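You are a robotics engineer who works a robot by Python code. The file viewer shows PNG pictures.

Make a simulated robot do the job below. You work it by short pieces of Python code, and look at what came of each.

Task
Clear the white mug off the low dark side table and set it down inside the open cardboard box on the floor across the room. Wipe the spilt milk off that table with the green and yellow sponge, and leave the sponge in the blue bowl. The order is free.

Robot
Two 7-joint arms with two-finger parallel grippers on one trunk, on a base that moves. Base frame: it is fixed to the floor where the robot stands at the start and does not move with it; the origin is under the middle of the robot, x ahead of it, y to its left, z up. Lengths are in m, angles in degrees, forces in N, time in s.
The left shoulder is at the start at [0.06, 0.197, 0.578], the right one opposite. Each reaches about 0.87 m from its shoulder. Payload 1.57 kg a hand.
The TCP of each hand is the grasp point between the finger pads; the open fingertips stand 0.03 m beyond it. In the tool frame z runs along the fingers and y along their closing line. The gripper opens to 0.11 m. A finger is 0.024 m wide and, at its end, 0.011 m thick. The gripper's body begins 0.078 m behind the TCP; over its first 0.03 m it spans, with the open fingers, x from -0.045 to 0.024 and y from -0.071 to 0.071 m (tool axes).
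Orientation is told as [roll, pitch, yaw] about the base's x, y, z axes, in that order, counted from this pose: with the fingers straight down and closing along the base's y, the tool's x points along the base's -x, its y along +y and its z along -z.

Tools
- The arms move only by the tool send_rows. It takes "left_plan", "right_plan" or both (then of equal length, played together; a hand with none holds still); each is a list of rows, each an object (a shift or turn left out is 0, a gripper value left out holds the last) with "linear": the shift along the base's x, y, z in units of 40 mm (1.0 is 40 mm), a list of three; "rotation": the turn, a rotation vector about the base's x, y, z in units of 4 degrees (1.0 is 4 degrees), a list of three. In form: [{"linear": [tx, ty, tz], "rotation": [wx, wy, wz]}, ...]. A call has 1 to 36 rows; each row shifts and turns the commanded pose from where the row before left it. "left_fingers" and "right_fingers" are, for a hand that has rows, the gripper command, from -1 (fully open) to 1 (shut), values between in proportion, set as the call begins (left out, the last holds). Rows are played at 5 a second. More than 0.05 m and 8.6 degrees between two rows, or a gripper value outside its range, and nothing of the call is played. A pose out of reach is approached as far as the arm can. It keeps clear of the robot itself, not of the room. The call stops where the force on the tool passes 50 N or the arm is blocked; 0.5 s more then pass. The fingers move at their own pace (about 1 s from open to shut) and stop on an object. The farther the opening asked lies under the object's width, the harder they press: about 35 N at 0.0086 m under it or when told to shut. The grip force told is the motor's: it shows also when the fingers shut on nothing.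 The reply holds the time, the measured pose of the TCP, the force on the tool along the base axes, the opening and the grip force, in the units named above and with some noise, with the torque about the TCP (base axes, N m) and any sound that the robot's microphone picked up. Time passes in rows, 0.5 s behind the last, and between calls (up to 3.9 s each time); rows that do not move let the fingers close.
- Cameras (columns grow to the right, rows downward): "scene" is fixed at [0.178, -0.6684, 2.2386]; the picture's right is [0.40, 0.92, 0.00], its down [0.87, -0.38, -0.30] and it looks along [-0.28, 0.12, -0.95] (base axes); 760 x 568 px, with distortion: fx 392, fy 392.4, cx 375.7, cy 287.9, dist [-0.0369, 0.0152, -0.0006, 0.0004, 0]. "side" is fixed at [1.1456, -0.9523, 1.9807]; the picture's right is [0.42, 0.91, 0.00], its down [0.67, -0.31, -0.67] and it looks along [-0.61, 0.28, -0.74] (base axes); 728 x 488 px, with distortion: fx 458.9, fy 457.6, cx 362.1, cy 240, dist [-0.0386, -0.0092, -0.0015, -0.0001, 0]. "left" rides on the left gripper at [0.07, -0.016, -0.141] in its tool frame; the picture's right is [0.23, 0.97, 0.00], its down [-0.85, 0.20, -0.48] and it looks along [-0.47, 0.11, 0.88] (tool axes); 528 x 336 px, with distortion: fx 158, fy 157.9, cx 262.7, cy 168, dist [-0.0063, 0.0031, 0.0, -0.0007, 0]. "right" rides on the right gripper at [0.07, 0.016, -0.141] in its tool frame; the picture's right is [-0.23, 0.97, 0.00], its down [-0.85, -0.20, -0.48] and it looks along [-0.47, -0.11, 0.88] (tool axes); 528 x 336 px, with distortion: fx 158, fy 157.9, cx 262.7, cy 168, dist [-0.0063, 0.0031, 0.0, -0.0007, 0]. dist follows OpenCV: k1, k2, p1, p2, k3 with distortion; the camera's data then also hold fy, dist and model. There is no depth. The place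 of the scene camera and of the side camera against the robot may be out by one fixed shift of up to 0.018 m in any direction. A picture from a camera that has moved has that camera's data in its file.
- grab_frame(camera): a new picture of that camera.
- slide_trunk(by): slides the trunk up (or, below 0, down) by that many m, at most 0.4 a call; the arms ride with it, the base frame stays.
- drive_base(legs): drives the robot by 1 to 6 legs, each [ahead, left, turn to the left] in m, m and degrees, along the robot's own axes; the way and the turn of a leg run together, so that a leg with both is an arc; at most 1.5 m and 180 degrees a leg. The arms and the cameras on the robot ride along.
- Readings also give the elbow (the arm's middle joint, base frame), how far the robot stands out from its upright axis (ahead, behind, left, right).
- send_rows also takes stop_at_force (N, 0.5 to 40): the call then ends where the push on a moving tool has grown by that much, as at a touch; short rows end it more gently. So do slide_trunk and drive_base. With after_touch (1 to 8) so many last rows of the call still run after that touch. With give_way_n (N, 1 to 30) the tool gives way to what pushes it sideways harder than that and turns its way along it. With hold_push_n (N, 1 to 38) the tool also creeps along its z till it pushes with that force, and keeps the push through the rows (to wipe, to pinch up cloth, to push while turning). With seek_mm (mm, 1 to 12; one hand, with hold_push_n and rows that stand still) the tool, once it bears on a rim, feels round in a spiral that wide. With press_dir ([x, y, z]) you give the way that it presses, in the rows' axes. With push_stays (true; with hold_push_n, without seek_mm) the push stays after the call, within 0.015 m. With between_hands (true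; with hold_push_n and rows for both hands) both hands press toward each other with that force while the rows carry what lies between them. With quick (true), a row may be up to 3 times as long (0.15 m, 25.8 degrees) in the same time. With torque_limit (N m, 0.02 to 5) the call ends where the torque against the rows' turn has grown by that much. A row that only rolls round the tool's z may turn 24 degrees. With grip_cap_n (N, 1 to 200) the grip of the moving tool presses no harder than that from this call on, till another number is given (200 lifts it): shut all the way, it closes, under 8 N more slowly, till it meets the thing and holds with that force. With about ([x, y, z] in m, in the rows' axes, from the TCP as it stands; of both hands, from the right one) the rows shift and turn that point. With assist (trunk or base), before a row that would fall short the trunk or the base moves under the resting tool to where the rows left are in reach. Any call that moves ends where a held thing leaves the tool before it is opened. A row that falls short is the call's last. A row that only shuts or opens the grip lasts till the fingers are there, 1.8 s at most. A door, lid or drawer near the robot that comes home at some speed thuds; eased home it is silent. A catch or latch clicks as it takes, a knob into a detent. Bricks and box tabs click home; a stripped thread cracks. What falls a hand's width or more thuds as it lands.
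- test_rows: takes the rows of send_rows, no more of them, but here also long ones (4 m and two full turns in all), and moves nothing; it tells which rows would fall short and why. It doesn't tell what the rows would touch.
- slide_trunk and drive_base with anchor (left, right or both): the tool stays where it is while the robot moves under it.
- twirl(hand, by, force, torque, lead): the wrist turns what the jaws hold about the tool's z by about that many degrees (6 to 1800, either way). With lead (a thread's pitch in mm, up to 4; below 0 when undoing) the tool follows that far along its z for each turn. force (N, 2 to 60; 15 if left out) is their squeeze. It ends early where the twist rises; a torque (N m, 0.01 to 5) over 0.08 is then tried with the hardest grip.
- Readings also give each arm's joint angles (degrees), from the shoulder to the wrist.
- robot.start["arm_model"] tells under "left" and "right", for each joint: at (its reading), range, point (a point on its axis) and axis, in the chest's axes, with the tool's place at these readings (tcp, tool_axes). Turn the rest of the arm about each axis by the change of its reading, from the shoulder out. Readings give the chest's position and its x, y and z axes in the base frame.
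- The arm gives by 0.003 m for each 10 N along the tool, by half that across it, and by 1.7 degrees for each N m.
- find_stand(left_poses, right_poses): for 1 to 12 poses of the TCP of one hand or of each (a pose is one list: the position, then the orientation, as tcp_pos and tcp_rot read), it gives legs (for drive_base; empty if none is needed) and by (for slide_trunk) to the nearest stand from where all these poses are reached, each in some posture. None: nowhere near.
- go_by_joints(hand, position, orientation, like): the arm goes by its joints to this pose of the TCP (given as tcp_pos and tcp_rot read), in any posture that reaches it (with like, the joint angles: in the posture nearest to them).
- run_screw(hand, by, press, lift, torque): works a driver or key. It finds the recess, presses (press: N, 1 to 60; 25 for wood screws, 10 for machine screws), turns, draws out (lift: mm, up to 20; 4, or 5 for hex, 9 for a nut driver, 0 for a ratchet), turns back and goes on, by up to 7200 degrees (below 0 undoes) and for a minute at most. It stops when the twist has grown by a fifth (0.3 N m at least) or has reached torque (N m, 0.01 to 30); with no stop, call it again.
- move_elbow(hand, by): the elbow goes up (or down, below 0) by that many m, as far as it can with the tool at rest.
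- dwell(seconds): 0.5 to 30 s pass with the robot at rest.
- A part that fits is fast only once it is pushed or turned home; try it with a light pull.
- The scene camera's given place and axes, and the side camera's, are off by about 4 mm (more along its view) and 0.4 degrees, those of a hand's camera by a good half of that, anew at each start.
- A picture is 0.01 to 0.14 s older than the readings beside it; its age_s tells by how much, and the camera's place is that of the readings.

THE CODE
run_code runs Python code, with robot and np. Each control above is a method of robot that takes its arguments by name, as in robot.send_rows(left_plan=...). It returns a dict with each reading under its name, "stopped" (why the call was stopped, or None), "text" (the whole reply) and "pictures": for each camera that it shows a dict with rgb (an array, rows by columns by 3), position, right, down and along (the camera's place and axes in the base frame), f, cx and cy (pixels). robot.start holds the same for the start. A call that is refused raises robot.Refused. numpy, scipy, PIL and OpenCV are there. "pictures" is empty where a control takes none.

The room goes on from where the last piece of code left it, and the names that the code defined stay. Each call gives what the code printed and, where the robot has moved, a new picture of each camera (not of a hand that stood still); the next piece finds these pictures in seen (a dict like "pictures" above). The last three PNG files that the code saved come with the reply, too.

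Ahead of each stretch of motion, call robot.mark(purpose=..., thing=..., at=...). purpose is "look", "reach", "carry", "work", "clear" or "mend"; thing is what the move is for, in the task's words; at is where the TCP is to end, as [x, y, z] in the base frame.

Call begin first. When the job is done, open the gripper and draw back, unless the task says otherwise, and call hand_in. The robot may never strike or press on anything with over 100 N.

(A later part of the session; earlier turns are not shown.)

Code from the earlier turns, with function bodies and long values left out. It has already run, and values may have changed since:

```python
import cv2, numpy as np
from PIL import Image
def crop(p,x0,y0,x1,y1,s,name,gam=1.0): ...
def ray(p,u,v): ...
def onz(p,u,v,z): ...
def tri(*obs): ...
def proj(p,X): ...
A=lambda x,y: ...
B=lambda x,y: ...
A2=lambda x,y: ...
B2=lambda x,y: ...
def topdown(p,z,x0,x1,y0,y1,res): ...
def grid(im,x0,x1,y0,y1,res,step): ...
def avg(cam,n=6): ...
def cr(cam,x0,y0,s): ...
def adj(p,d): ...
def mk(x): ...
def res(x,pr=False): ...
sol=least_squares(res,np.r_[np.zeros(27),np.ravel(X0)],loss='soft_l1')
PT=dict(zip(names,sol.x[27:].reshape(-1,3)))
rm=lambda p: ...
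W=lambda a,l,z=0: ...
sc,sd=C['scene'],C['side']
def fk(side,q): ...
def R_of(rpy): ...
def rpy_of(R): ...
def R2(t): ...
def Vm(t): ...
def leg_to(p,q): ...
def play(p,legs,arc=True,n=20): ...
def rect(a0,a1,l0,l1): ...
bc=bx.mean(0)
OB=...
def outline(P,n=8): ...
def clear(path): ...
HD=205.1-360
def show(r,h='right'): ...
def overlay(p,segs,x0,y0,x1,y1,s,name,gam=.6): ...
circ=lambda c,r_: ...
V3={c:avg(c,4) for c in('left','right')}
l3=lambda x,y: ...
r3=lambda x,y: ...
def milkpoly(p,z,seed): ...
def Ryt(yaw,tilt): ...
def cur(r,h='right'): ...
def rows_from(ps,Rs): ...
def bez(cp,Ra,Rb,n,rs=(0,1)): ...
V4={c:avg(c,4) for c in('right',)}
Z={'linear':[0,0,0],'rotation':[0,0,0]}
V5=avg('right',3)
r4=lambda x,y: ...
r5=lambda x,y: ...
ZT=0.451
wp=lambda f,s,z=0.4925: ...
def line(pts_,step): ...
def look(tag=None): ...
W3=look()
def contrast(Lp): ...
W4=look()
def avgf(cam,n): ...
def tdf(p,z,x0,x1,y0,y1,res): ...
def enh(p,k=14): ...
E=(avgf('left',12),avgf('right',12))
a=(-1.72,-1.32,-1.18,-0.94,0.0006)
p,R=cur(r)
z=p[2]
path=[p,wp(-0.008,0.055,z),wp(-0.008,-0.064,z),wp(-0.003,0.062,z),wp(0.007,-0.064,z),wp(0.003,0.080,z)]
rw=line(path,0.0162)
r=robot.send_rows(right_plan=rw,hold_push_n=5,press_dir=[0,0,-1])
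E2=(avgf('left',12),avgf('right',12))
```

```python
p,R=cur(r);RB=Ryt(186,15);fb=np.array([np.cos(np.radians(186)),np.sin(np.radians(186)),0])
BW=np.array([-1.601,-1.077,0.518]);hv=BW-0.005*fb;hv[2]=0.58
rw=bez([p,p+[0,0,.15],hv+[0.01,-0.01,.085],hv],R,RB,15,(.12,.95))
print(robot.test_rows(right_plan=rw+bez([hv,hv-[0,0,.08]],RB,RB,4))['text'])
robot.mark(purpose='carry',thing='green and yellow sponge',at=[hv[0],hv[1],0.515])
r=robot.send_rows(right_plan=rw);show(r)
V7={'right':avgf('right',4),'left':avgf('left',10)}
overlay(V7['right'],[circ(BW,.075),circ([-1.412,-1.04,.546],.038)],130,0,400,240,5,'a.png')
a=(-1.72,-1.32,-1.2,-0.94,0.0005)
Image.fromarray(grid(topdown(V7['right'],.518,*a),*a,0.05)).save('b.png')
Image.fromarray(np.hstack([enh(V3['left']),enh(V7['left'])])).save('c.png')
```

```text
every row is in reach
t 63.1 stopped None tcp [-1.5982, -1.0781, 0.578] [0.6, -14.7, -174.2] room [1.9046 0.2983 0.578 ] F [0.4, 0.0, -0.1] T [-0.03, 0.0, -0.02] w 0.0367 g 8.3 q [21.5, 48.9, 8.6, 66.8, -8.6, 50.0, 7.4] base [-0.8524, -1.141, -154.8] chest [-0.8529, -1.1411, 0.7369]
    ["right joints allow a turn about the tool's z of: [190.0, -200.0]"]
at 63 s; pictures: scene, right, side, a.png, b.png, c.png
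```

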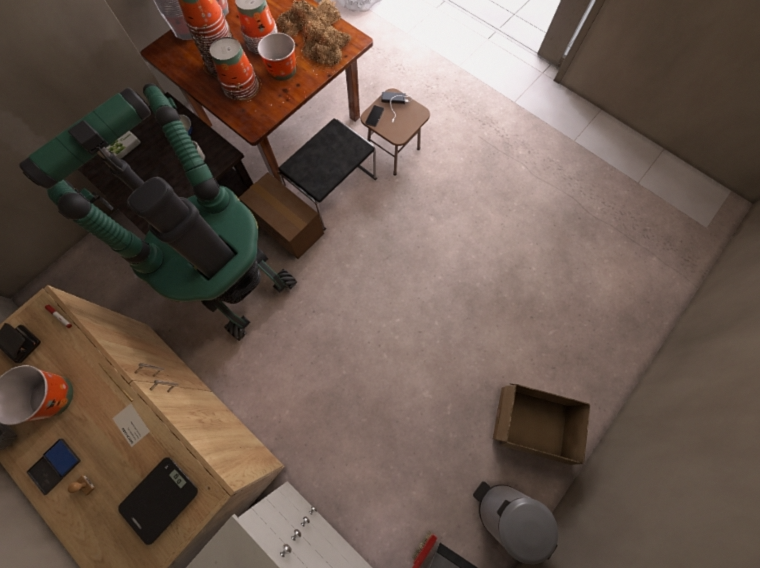

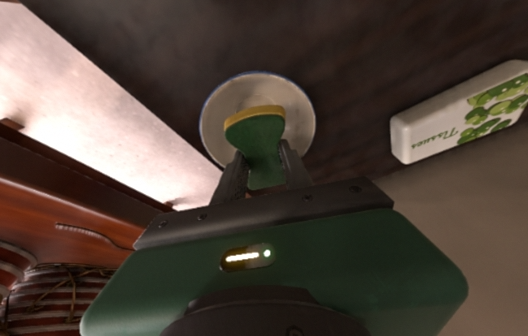

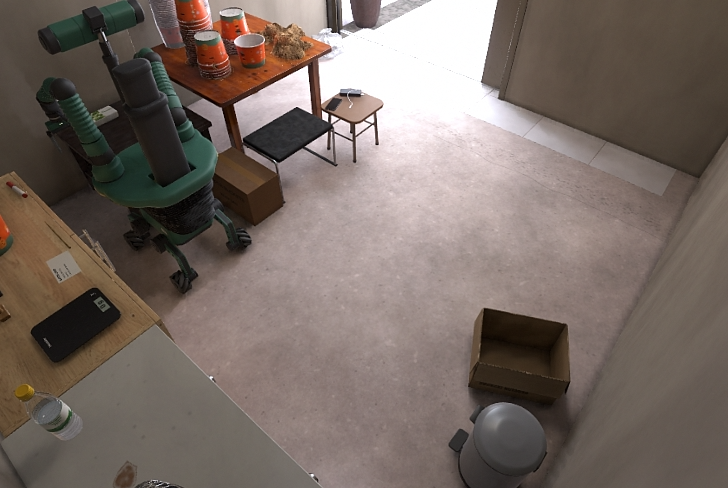

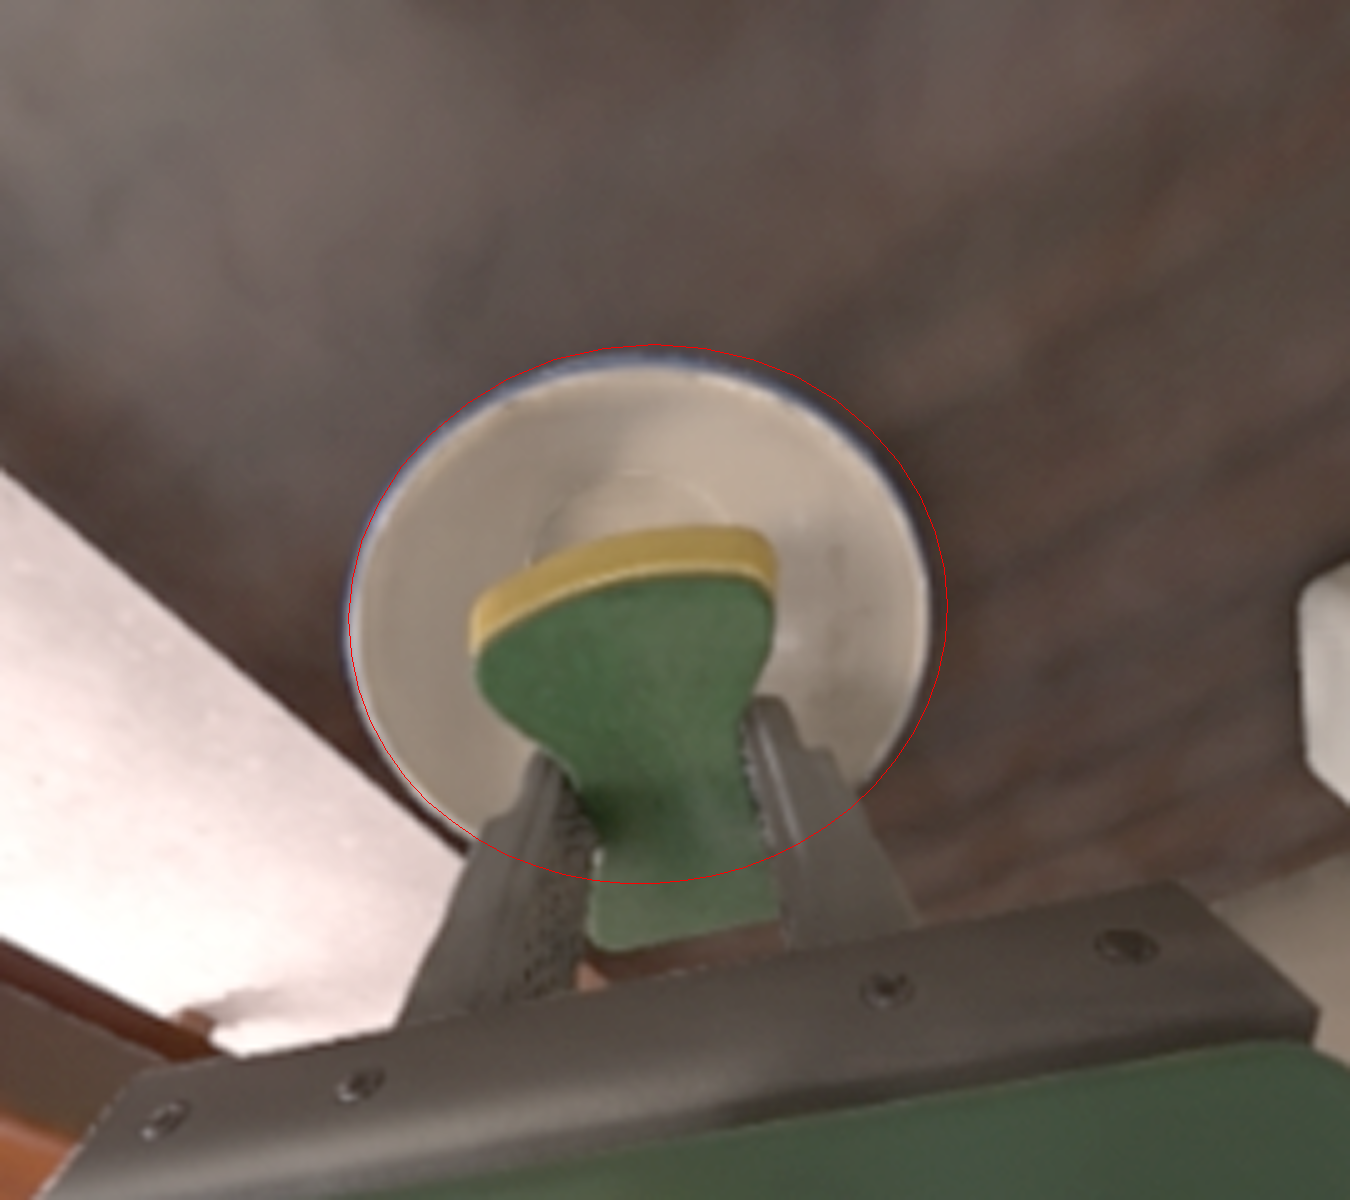

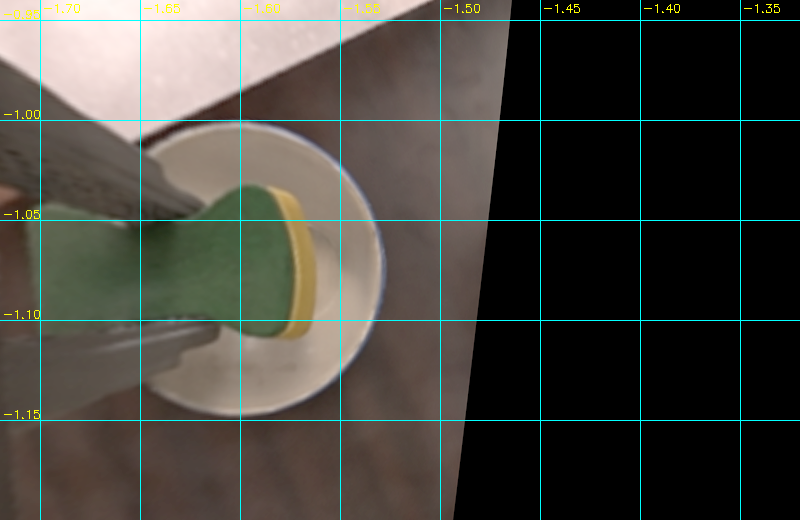

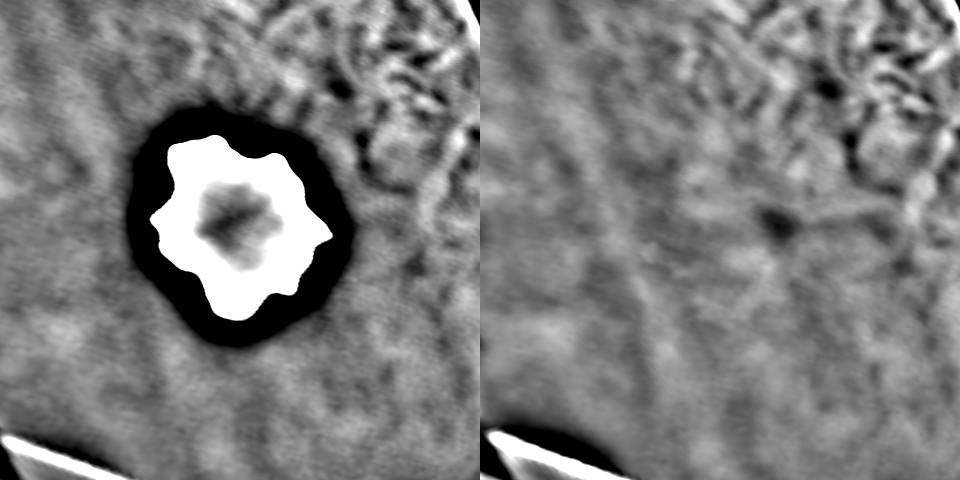

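```python
p,R=cur(r);t1=np.array([-1.597,-1.0745,0.548]);t2=np.array([-1.597,-1.0745,0.503])
r=robot.send_rows(right_plan=line([p,t1,t2],0.006),stop_at_force=1.8);show(r)
V8=avgf('right',3);overlay(V8,[circ([-1.602,-1.0745,.518],.073)],130,0,400,240,4,'a.png')
```

```text
t 66.5 stopped stopped in row 14 (right hand): the force on the tool changed by as much as was asked; the commanded pose now lies on the row's line, as far along as the tool got tcp [-1.5967, -1.0736, 0.5139] [0.6, -14.8, -174.3] room [1.9013 0.2949 0.5139] F [-0.1, -0.4, 1.6] T [0.01, 0.01, 0.0] w 0.0367 g 8.9 q [21.4, 54.1, 7.5, 69.5, -8.9, 42.1, 7.5] base [-0.8523, -1.141, -154.8] chest [-0.8527, -1.1411, 0.7369]
    ["right joints allow a turn about the tool's z of: [200.0, -200.0]", "stopped in row 14 (right hand): the force on the tool changed by as much as was asked; the commanded pose now lies on the row's line, as far along as the tool got"]
at 66 s; pictures: scene, right, side, a.png
```

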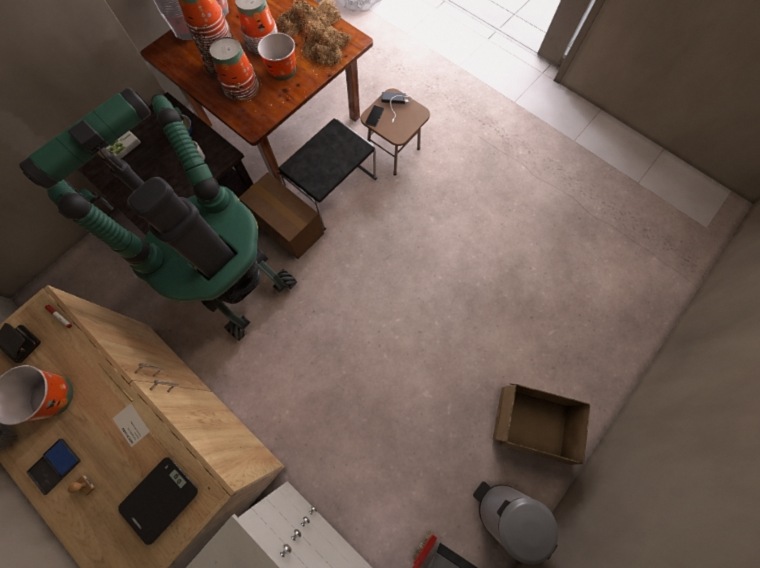

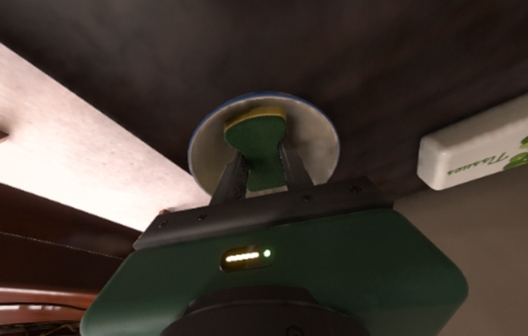

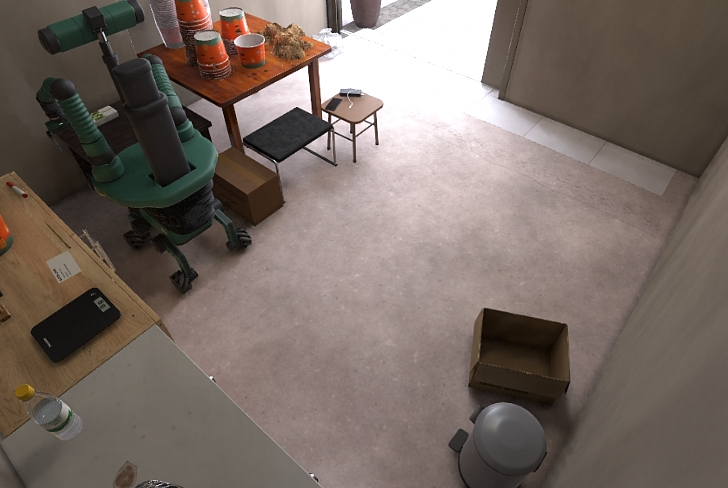

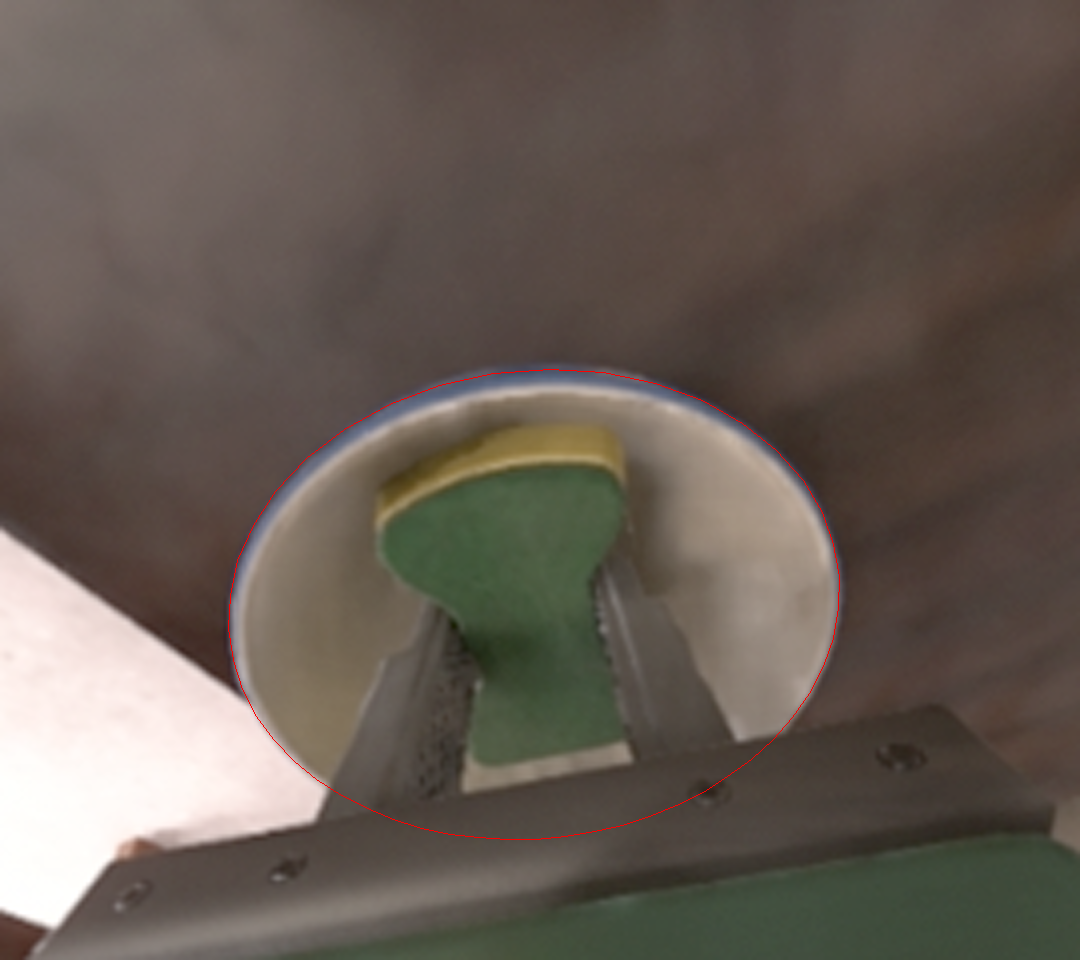

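```python
p,R=cur(r);up=p-0.075*R[:,2]
robot.mark(purpose='clear',thing='green and yellow sponge',at=up.tolist())
r=robot.send_rows(right_plan=[Z]*4+bez([p,up],R,R,4),right_fingers=-0.36);show(r)
V9=avgf('right',3);crop(V9,130,0,400,240,3,'a.png',.7)
g=V9['rgbf'];u,v=proj(V9,[-1.602,-1.0745,.50])[0];print(g[int(v),int(u)])
MG=np.array([-1.411,-1.041,0.545]);RM=Ryt(232,0);hv=MG+[0,0,.06]
p,R=cur(r);rowsM=bez([p,p+[0.02,0,.05],hv+[0,0,.05],hv],R,RM,11)
print(robot.test_rows(right_plan=rowsM+bez([hv,hv-[0,0,.1]],RM,RM,4))['text'])
assert r['stopped'] is None and r['right_gripper_width']>0.07
robot.mark(purpose='reach',thing='white mug',at=[-1.411,-1.041,0.52])
r=robot.send_rows(right_plan=rowsM,right_fingers=-1);show(r)
V10=avgf('right',4);overlay(V10,[circ(MG,.038)],130,0,400,240,5,'b.png')
a=(-1.72,-1.32,-1.2,-0.94,0.0004)
Image.fromarray(grid(topdown(V10,.545,*a),*a,0.05)).save('c.png')
```

```text
t 68.8 stopped None tcp [-1.5775, -1.0712, 0.5874] [0.7, -14.7, -173.7] room [1.8829 0.3009 0.5874] F [0.0, 0.6, -0.9] T [-0.02, 0.0, 0.02] w 0.0746 g 0.0 q [22.3, 43.9, 8.4, 74.3, -7.7, 47.4, 6.4] base [-0.8523, -1.141, -154.8] chest [-0.8528, -1.1411, 0.7369]
    ["right joints allow a turn about the tool's z of: [200.0, -200.0]"]
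[36. 53. 31.]
every row is in reach
t 71.3 stopped None tcp [-1.4113, -1.0421, 0.6052] [-0.1, -0.3, -128.3] room [1.7201 0.345  0.6052] F [0.2, 0.1, -0.3] T [-0.01, -0.01, 0.01] w 0.1095 g 0.0 q [33.7, 24.2, 19.5, 104.2, -9.7, 52.8, -36.5] base [-0.8523, -1.1409, -154.8] chest [-0.8525, -1.141, 0.7369]
    ["right joints allow a turn about the tool's z of: [250.0, -170.0]"]
at 71 s; pictures: scene, right, side, a.png, b.png, c.png
```

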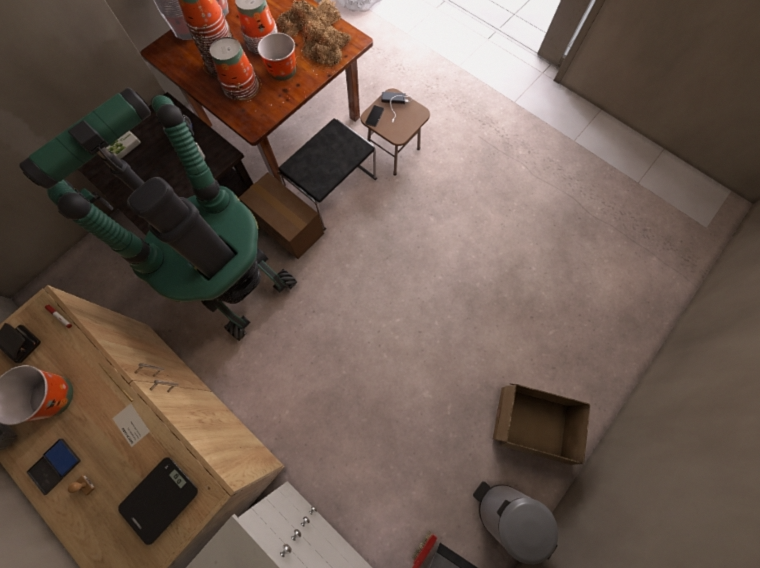

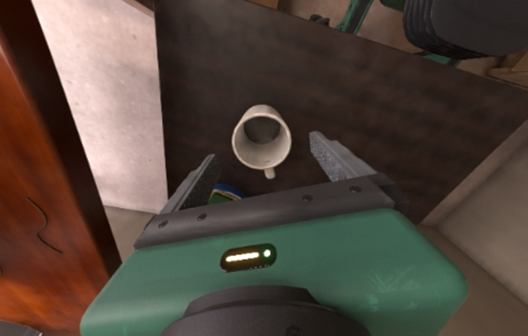

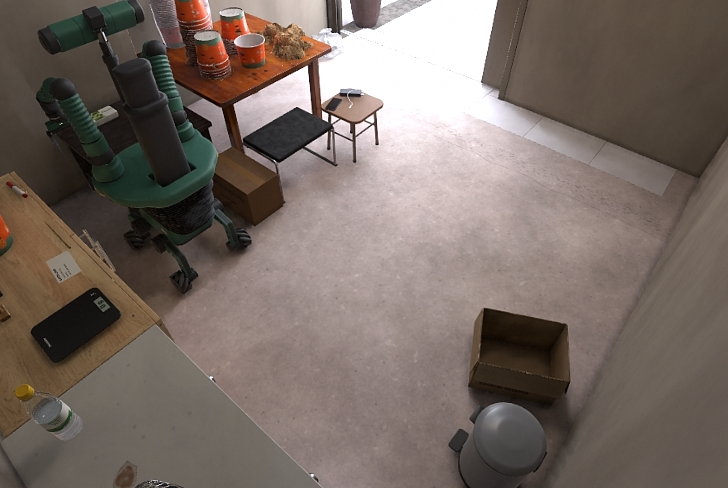

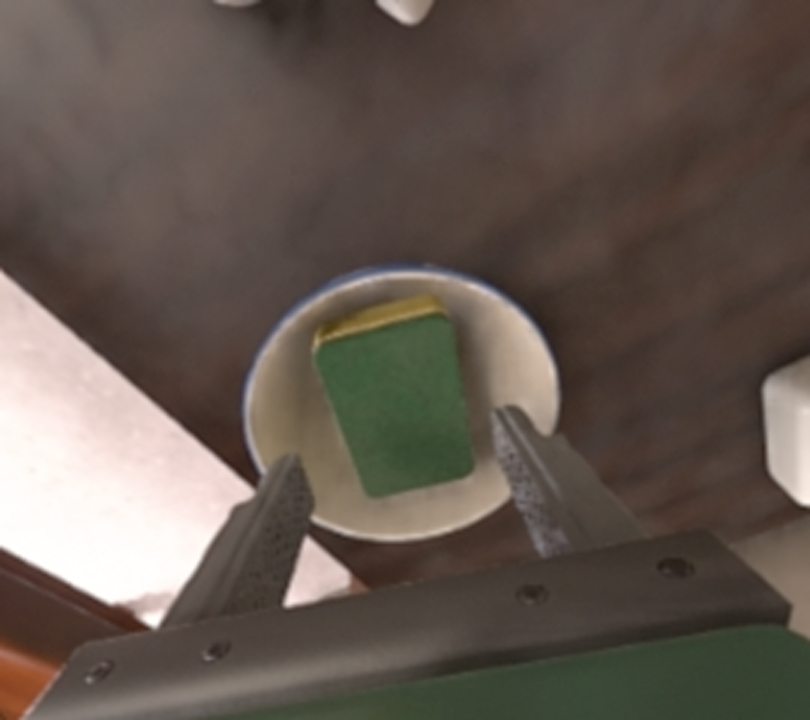

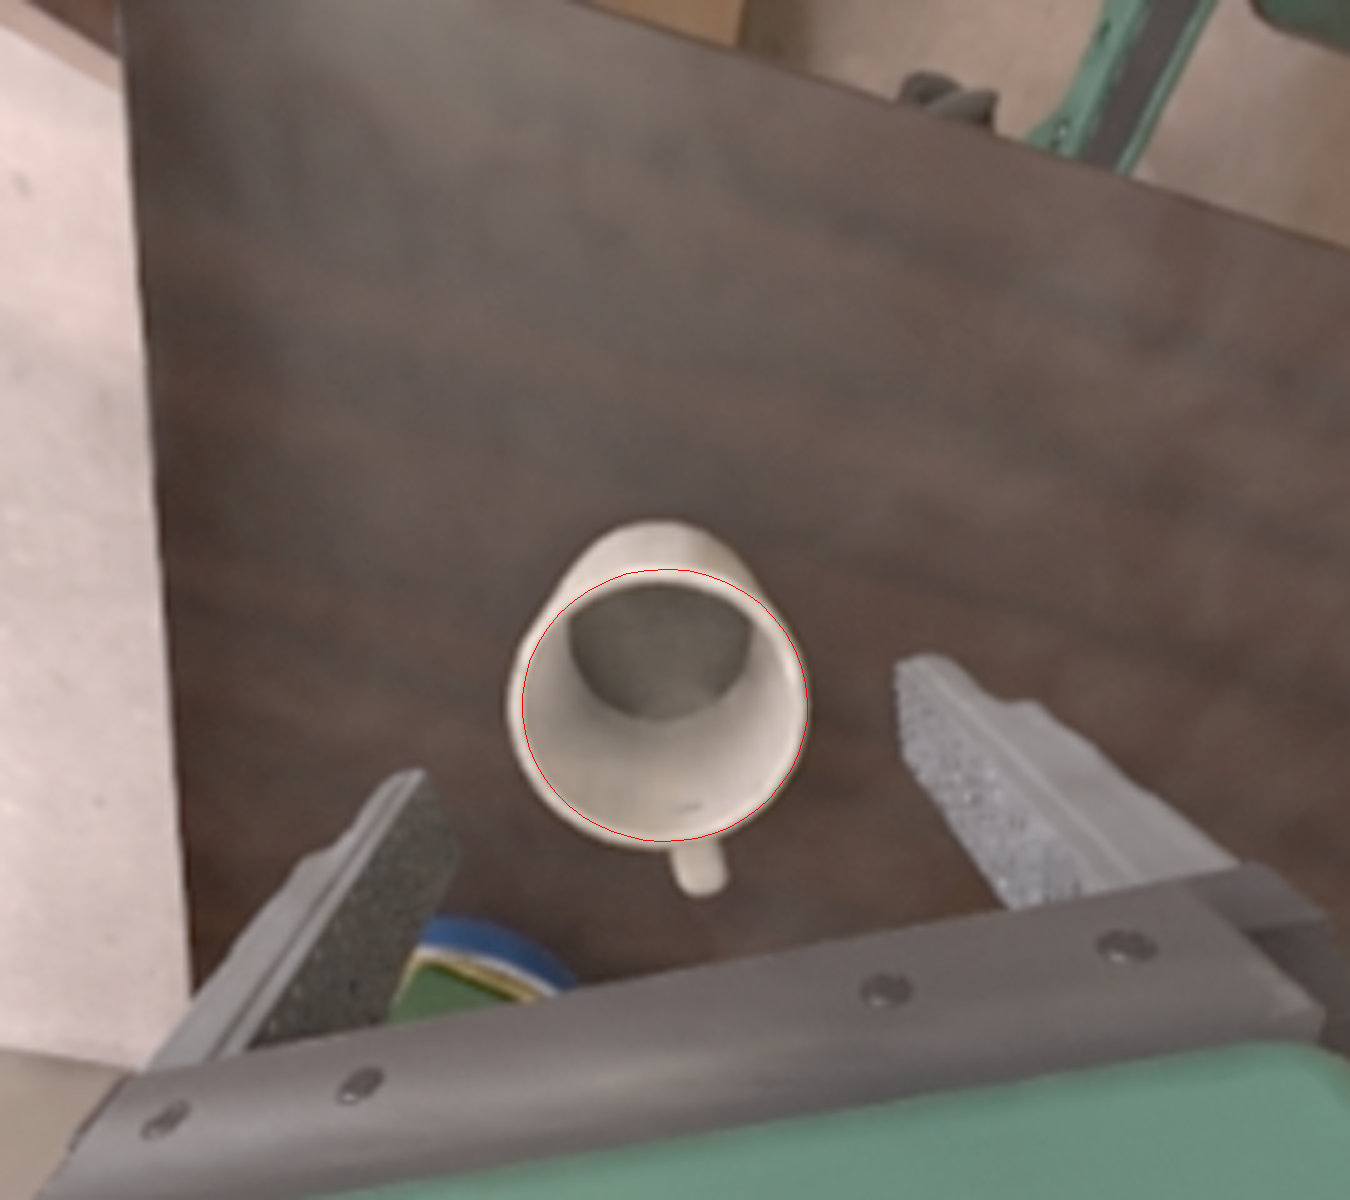

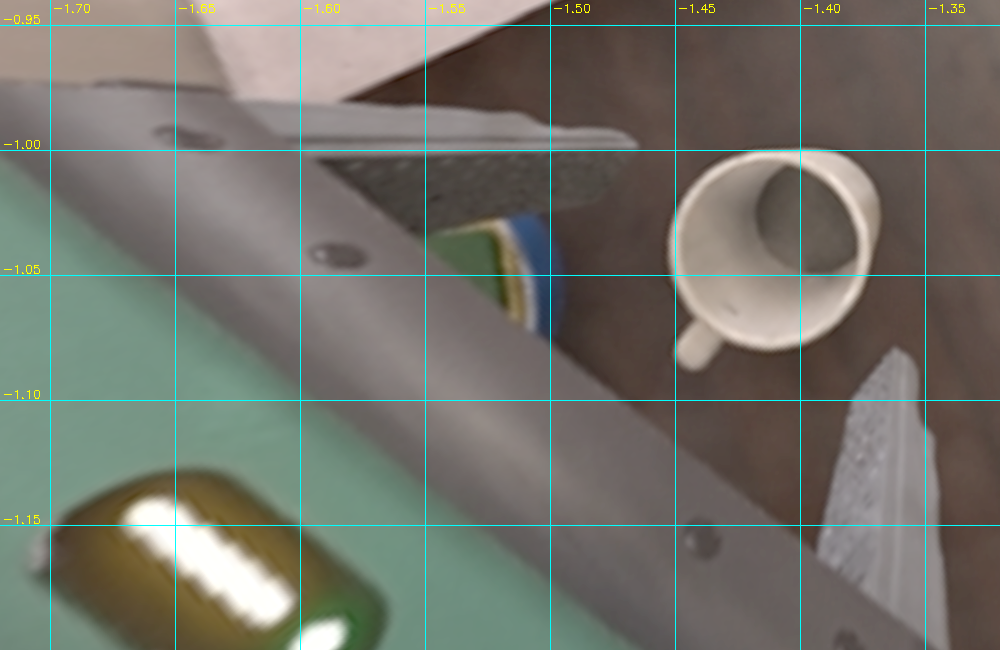

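```python
p,R=cur(r);GM=np.array([-1.412,-1.0405,0.523])
r=robot.send_rows(right_plan=bez([p,GM],R,RM,6));show(r)
assert r['stopped'] is None and np.linalg.norm(r['right_ft_force'])<3
r=robot.send_rows(right_plan=[Z],right_fingers=1,grip_cap_n=28);show(r)
V11=avgf('right',3);crop(V11,130,40,400,240,4,'a.png',.7)
```

```text
t 73.1 stopped None tcp [-1.412, -1.0397, 0.5227] [0.1, -0.3, -128.0] room [1.7197 0.3426 0.5227] F [-0.8, 0.8, 0.3] T [0.02, 0.0, -0.02] w 0.1095 g 0.0 q [31.4, 33.4, 16.4, 107.3, -13.6, 40.9, -34.0] base [-0.8524, -1.141, -154.8] chest [-0.8526, -1.141, 0.7369]
    ["right joints allow a turn about the tool's z of: [260.0, -170.0]"]
t 75.0 stopped None tcp [-1.4121, -1.0398, 0.5223] [0.2, -0.1, -128.1] room [1.7198 0.3426 0.5223] F [-0.8, 0.3, -0.4] T [0.0, 0.04, -0.01] w 0.0776 g 28.3 q [31.4, 33.6, 16.4, 107.2, -13.5, 41.1, -34.0] base [-0.8524, -1.141, -154.8] chest [-0.8527, -1.1409, 0.7369]
    ["right joints allow a turn about the tool's z of: [260.0, -170.0]"]
at 75 s; pictures: scene, right, side, a.png
```

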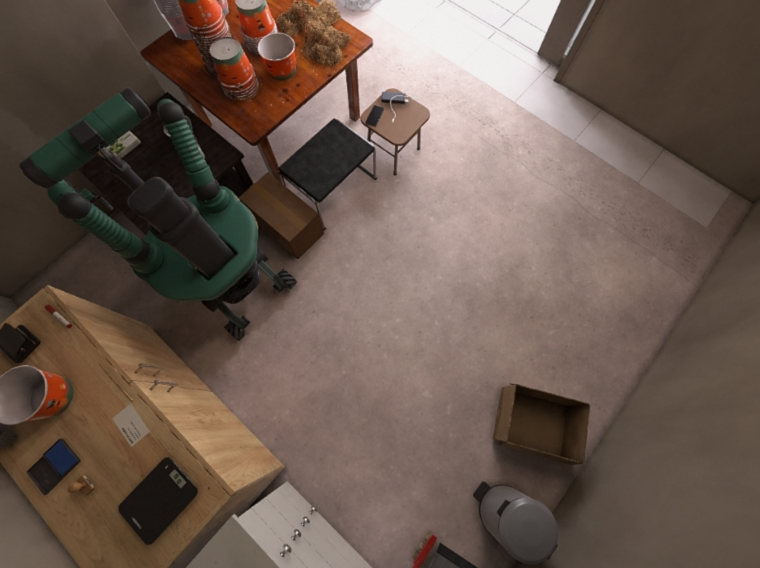

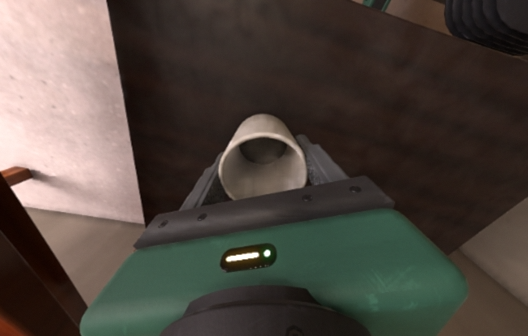

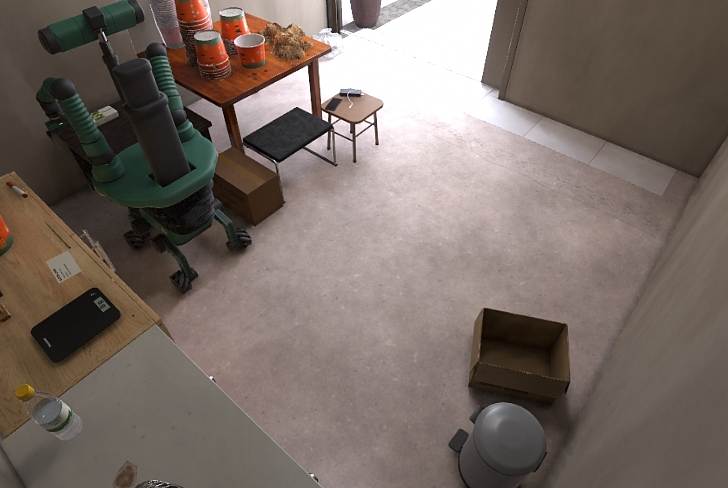

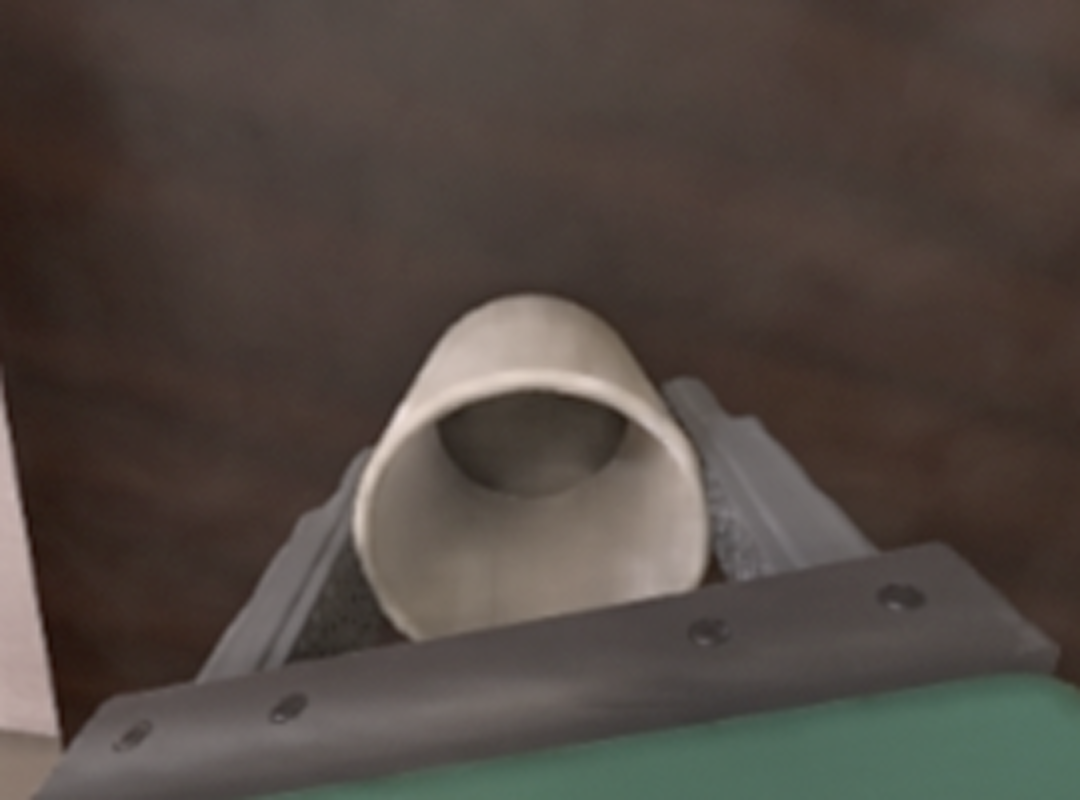

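```python
b=np.array(r['robot x, y, heading']);rel=lambda b,x,y,z:np.r_[b[:2]+R2(np.radians(b[2]))@[x,y],z]
p,R=cur(r);cp=rel(b,0.44,-0.17,0.64);RC=Ryt(b[2],0)
robot.mark(purpose='carry',thing='white mug',at=[0.535,0.064,0.08])
r=robot.send_rows(right_plan=bez([p,p+[0,0,.115],cp],R,RC,10,(.25,1)));show(r)
V12=avgf('right',3);crop(V12,130,40,400,240,4,'a.png',.7)
HB=51.1-360
bs=np.r_[bc-R2(np.radians(HB))@[0.575,-0.15],HB];print(bs,rm(np.r_[bs[:2],0]))
high=outline([[.445,.29],[.52,-.17],[.49,-.25],[.1,-.31],[-.2,-.29],[-.335,-.1],[-.335,.1],[-.2,.29]])
OB['orange']=(rect(1.44,2.3,-0.7,0.13),0.6)
for m1,m2 in(((.85,.67,0),(.42,.56,-77)),((.80,.67,0),(.45,.58,-77)),((.75,.67,0),(.42,.54,-90)),((.72,.66,-12),(.40,.52,-95))):
    q1=np.r_[W(*m1[:2])[:2],HD+m1[2]];q2=np.r_[W(*m2[:2])[:2],HD+m2[2]]
    legs=[leg_to(b,q1),leg_to(q1,q2),leg_to(q2,bs)];print(np.round(legs,3).tolist(),clear(play(b,legs)[1:]))
```

```text
t 78.1 stopped None tcp [-1.3231, -1.1742, 0.6398] [-0.2, 0.3, -154.9] room [1.6963 0.5021 0.6398] F [-0.6, -0.6, -3.0] T [0.03, -0.01, 0.01] w 0.0776 g 27.4 q [13.4, 14.2, 20.1, 111.1, -6.1, 55.9, 9.5] base [-0.8523, -1.141, -154.8] chest [-0.8525, -1.1413, 0.7369]
    ["right joints allow a turn about the tool's z of: [170.0, -230.0]"]
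[   0.0637   -0.2811 -308.9   ] [0.0616 0.2815 0.    ]
[[-0.406, -0.001, -0.1], [-0.289, -0.382, -77.0], [0.438, -0.22, -77.0]] {'box': 0.081, 'carton': 0.042, 'cab': 0.173, 'stool': 0.154, 'tableleg': 0.05, 'bin': 0.271, 'wall': 0.312, 'orange': 0.245}
[[-0.456, -0.001, -0.1], [-0.235, -0.311, -77.0], [0.471, -0.24, -77.0]] {'box': 0.081, 'carton': 0.07, 'cab': 0.173, 'stool': 0.184, 'tableleg': 0.052, 'bin': 0.271, 'wall': 0.312, 'orange': 0.246}
[[-0.506, -0.001, -0.1], [-0.157, -0.361, -90.0], [0.431, -0.176, -64.0]] {'box': 0.081, 'carton': 0.101, 'cab': 0.173, 'stool': 0.188, 'tableleg': 0.055, 'bin': 0.271, 'wall': 0.312, 'orange': 0.246}
[[-0.533, -0.067, -12.1], [-0.085, -0.372, -83.0], [0.406, -0.15, -59.0]] {'box': 0.081, 'carton': 0.054, 'cab': 0.15, 'stool': 0.207, 'tableleg': 0.058, 'bin': 0.271, 'wall': 0.312, 'orange': 0.218}
at 78 s; pictures: scene, right, side, a.png
```

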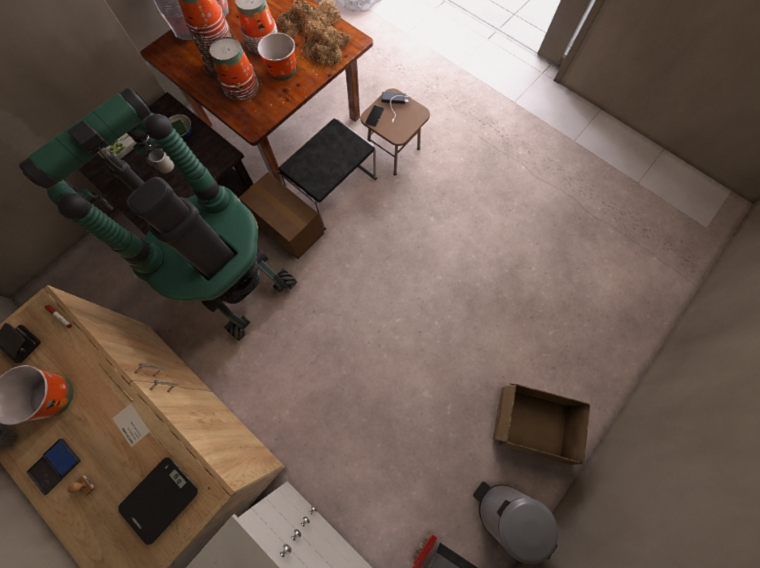

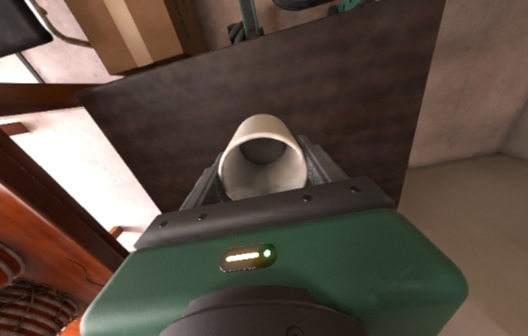

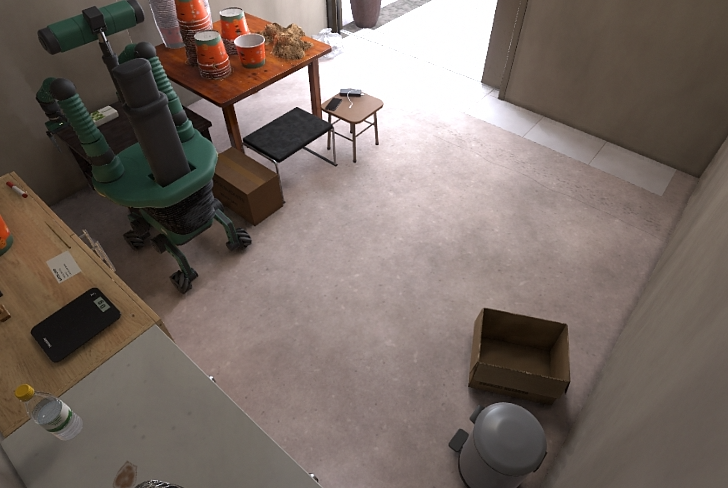

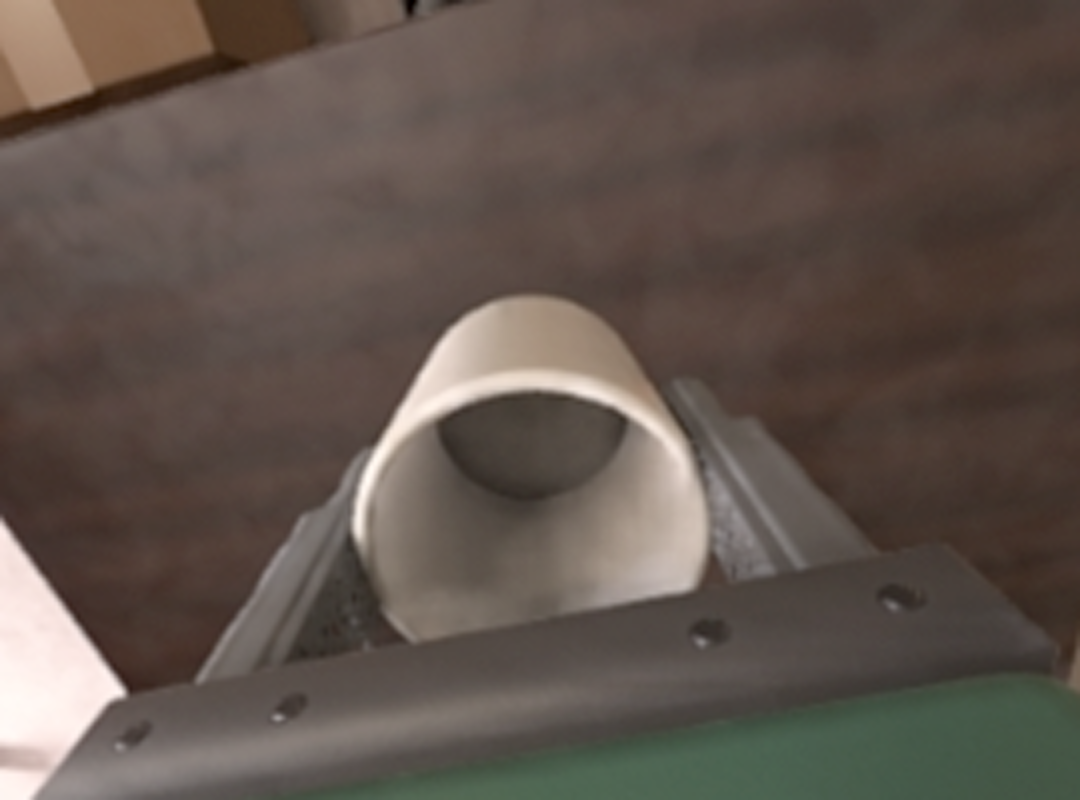

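```python
Lp=avgf('left',5);Sp=adj(avgf('scene',5),sol.x[:6]+np.r_[sol.x[24:27],0,0,0])
a=(-1.75,-1.15,-1.45,-0.85,0.0013)
Image.fromarray(np.hstack([grid(topdown(p,ZT,*a),*a,0.1) for p in(Lp,V12,Sp)])).save('a.png')
```

```text
at 78 s; pictures: a.png
```

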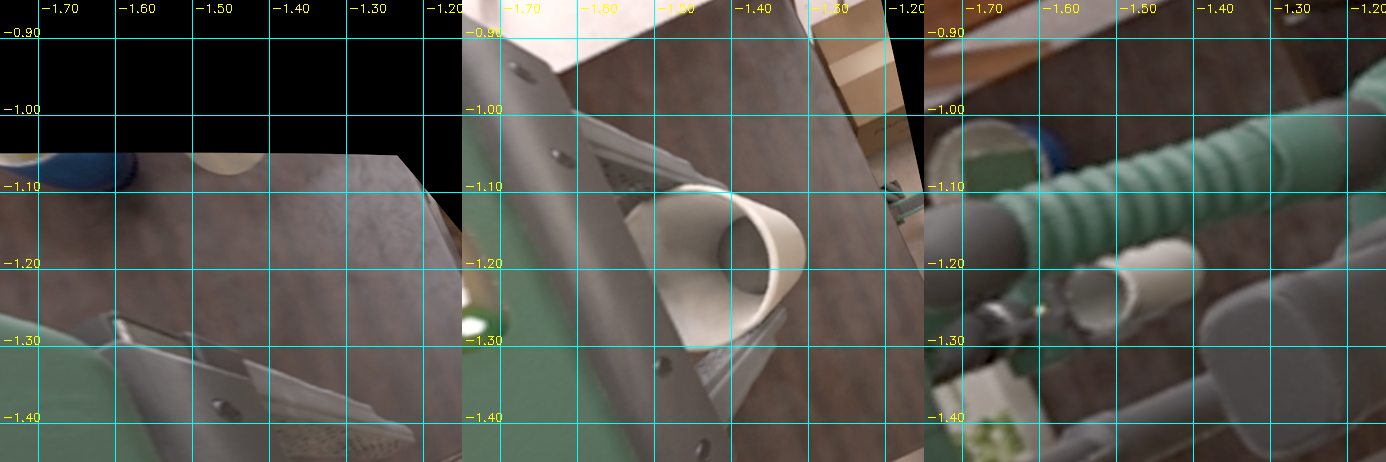

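```python
q1=np.r_[W(.72,.67)[:2],b[2]];q2=np.r_[W(.42,.55)[:2],HD-90]
legs=[leg_to(b,q1),leg_to(q1,q2),leg_to(q2,bs)];cl=clear(play(b,legs)[1:]);print(np.round(legs,3).tolist(),cl)
r=robot.drive_base(legs=legs);show(r);print(bs,r['trunk travel left (down, up)'])
V13={c:avgf(c,3) for c in('left','right','scene','side')}
rim=[np.vstack([np.linspace(PT[a_],PT[b_],10) for a_,b_ in(('b1','b2'),('b2','b3'),('b3','b4'),('b4','b1'))])]
overlay(V13['right'],rim,130,0,400,240,4,'a.png');overlay(V13['left'],rim,30,0,300,240,4,'b.png')
crop(V13['scene'],60,80,280,280,5,'c.png',0.6)
```

```text
[[-0.536, -0.001, 0.0], [-0.142, -0.33, -90.1], [0.44, -0.17, -64.0]] {'box': 0.081, 'carton': 0.116, 'cab': 0.173, 'stool': 0.206, 'tableleg': 0.056, 'bin': 0.271, 'wall': 0.312, 'orange': 0.247}
t 88.0 stopped None tcp [0.4733, -0.0455, 0.6408] [-0.2, 0.3, 51.1] room [-0.4093  0.242   0.6408] F [0.5, -0.5, -3.1] T [-0.03, 0.03, 0.01] w 0.0776 g 28.1 q [13.4, 14.2, 20.1, 111.1, -6.1, 55.9, 9.5] base [0.0592, -0.2815, 51.0] chest [0.0644, -0.2808, 0.7354]
    ['cut short: leg 2, 3']
[   0.0637   -0.2811 -308.9   ] [-0.233, 0.757]
at 88 s; pictures: scene, right, left, side, a.png, b.png, c.png
```

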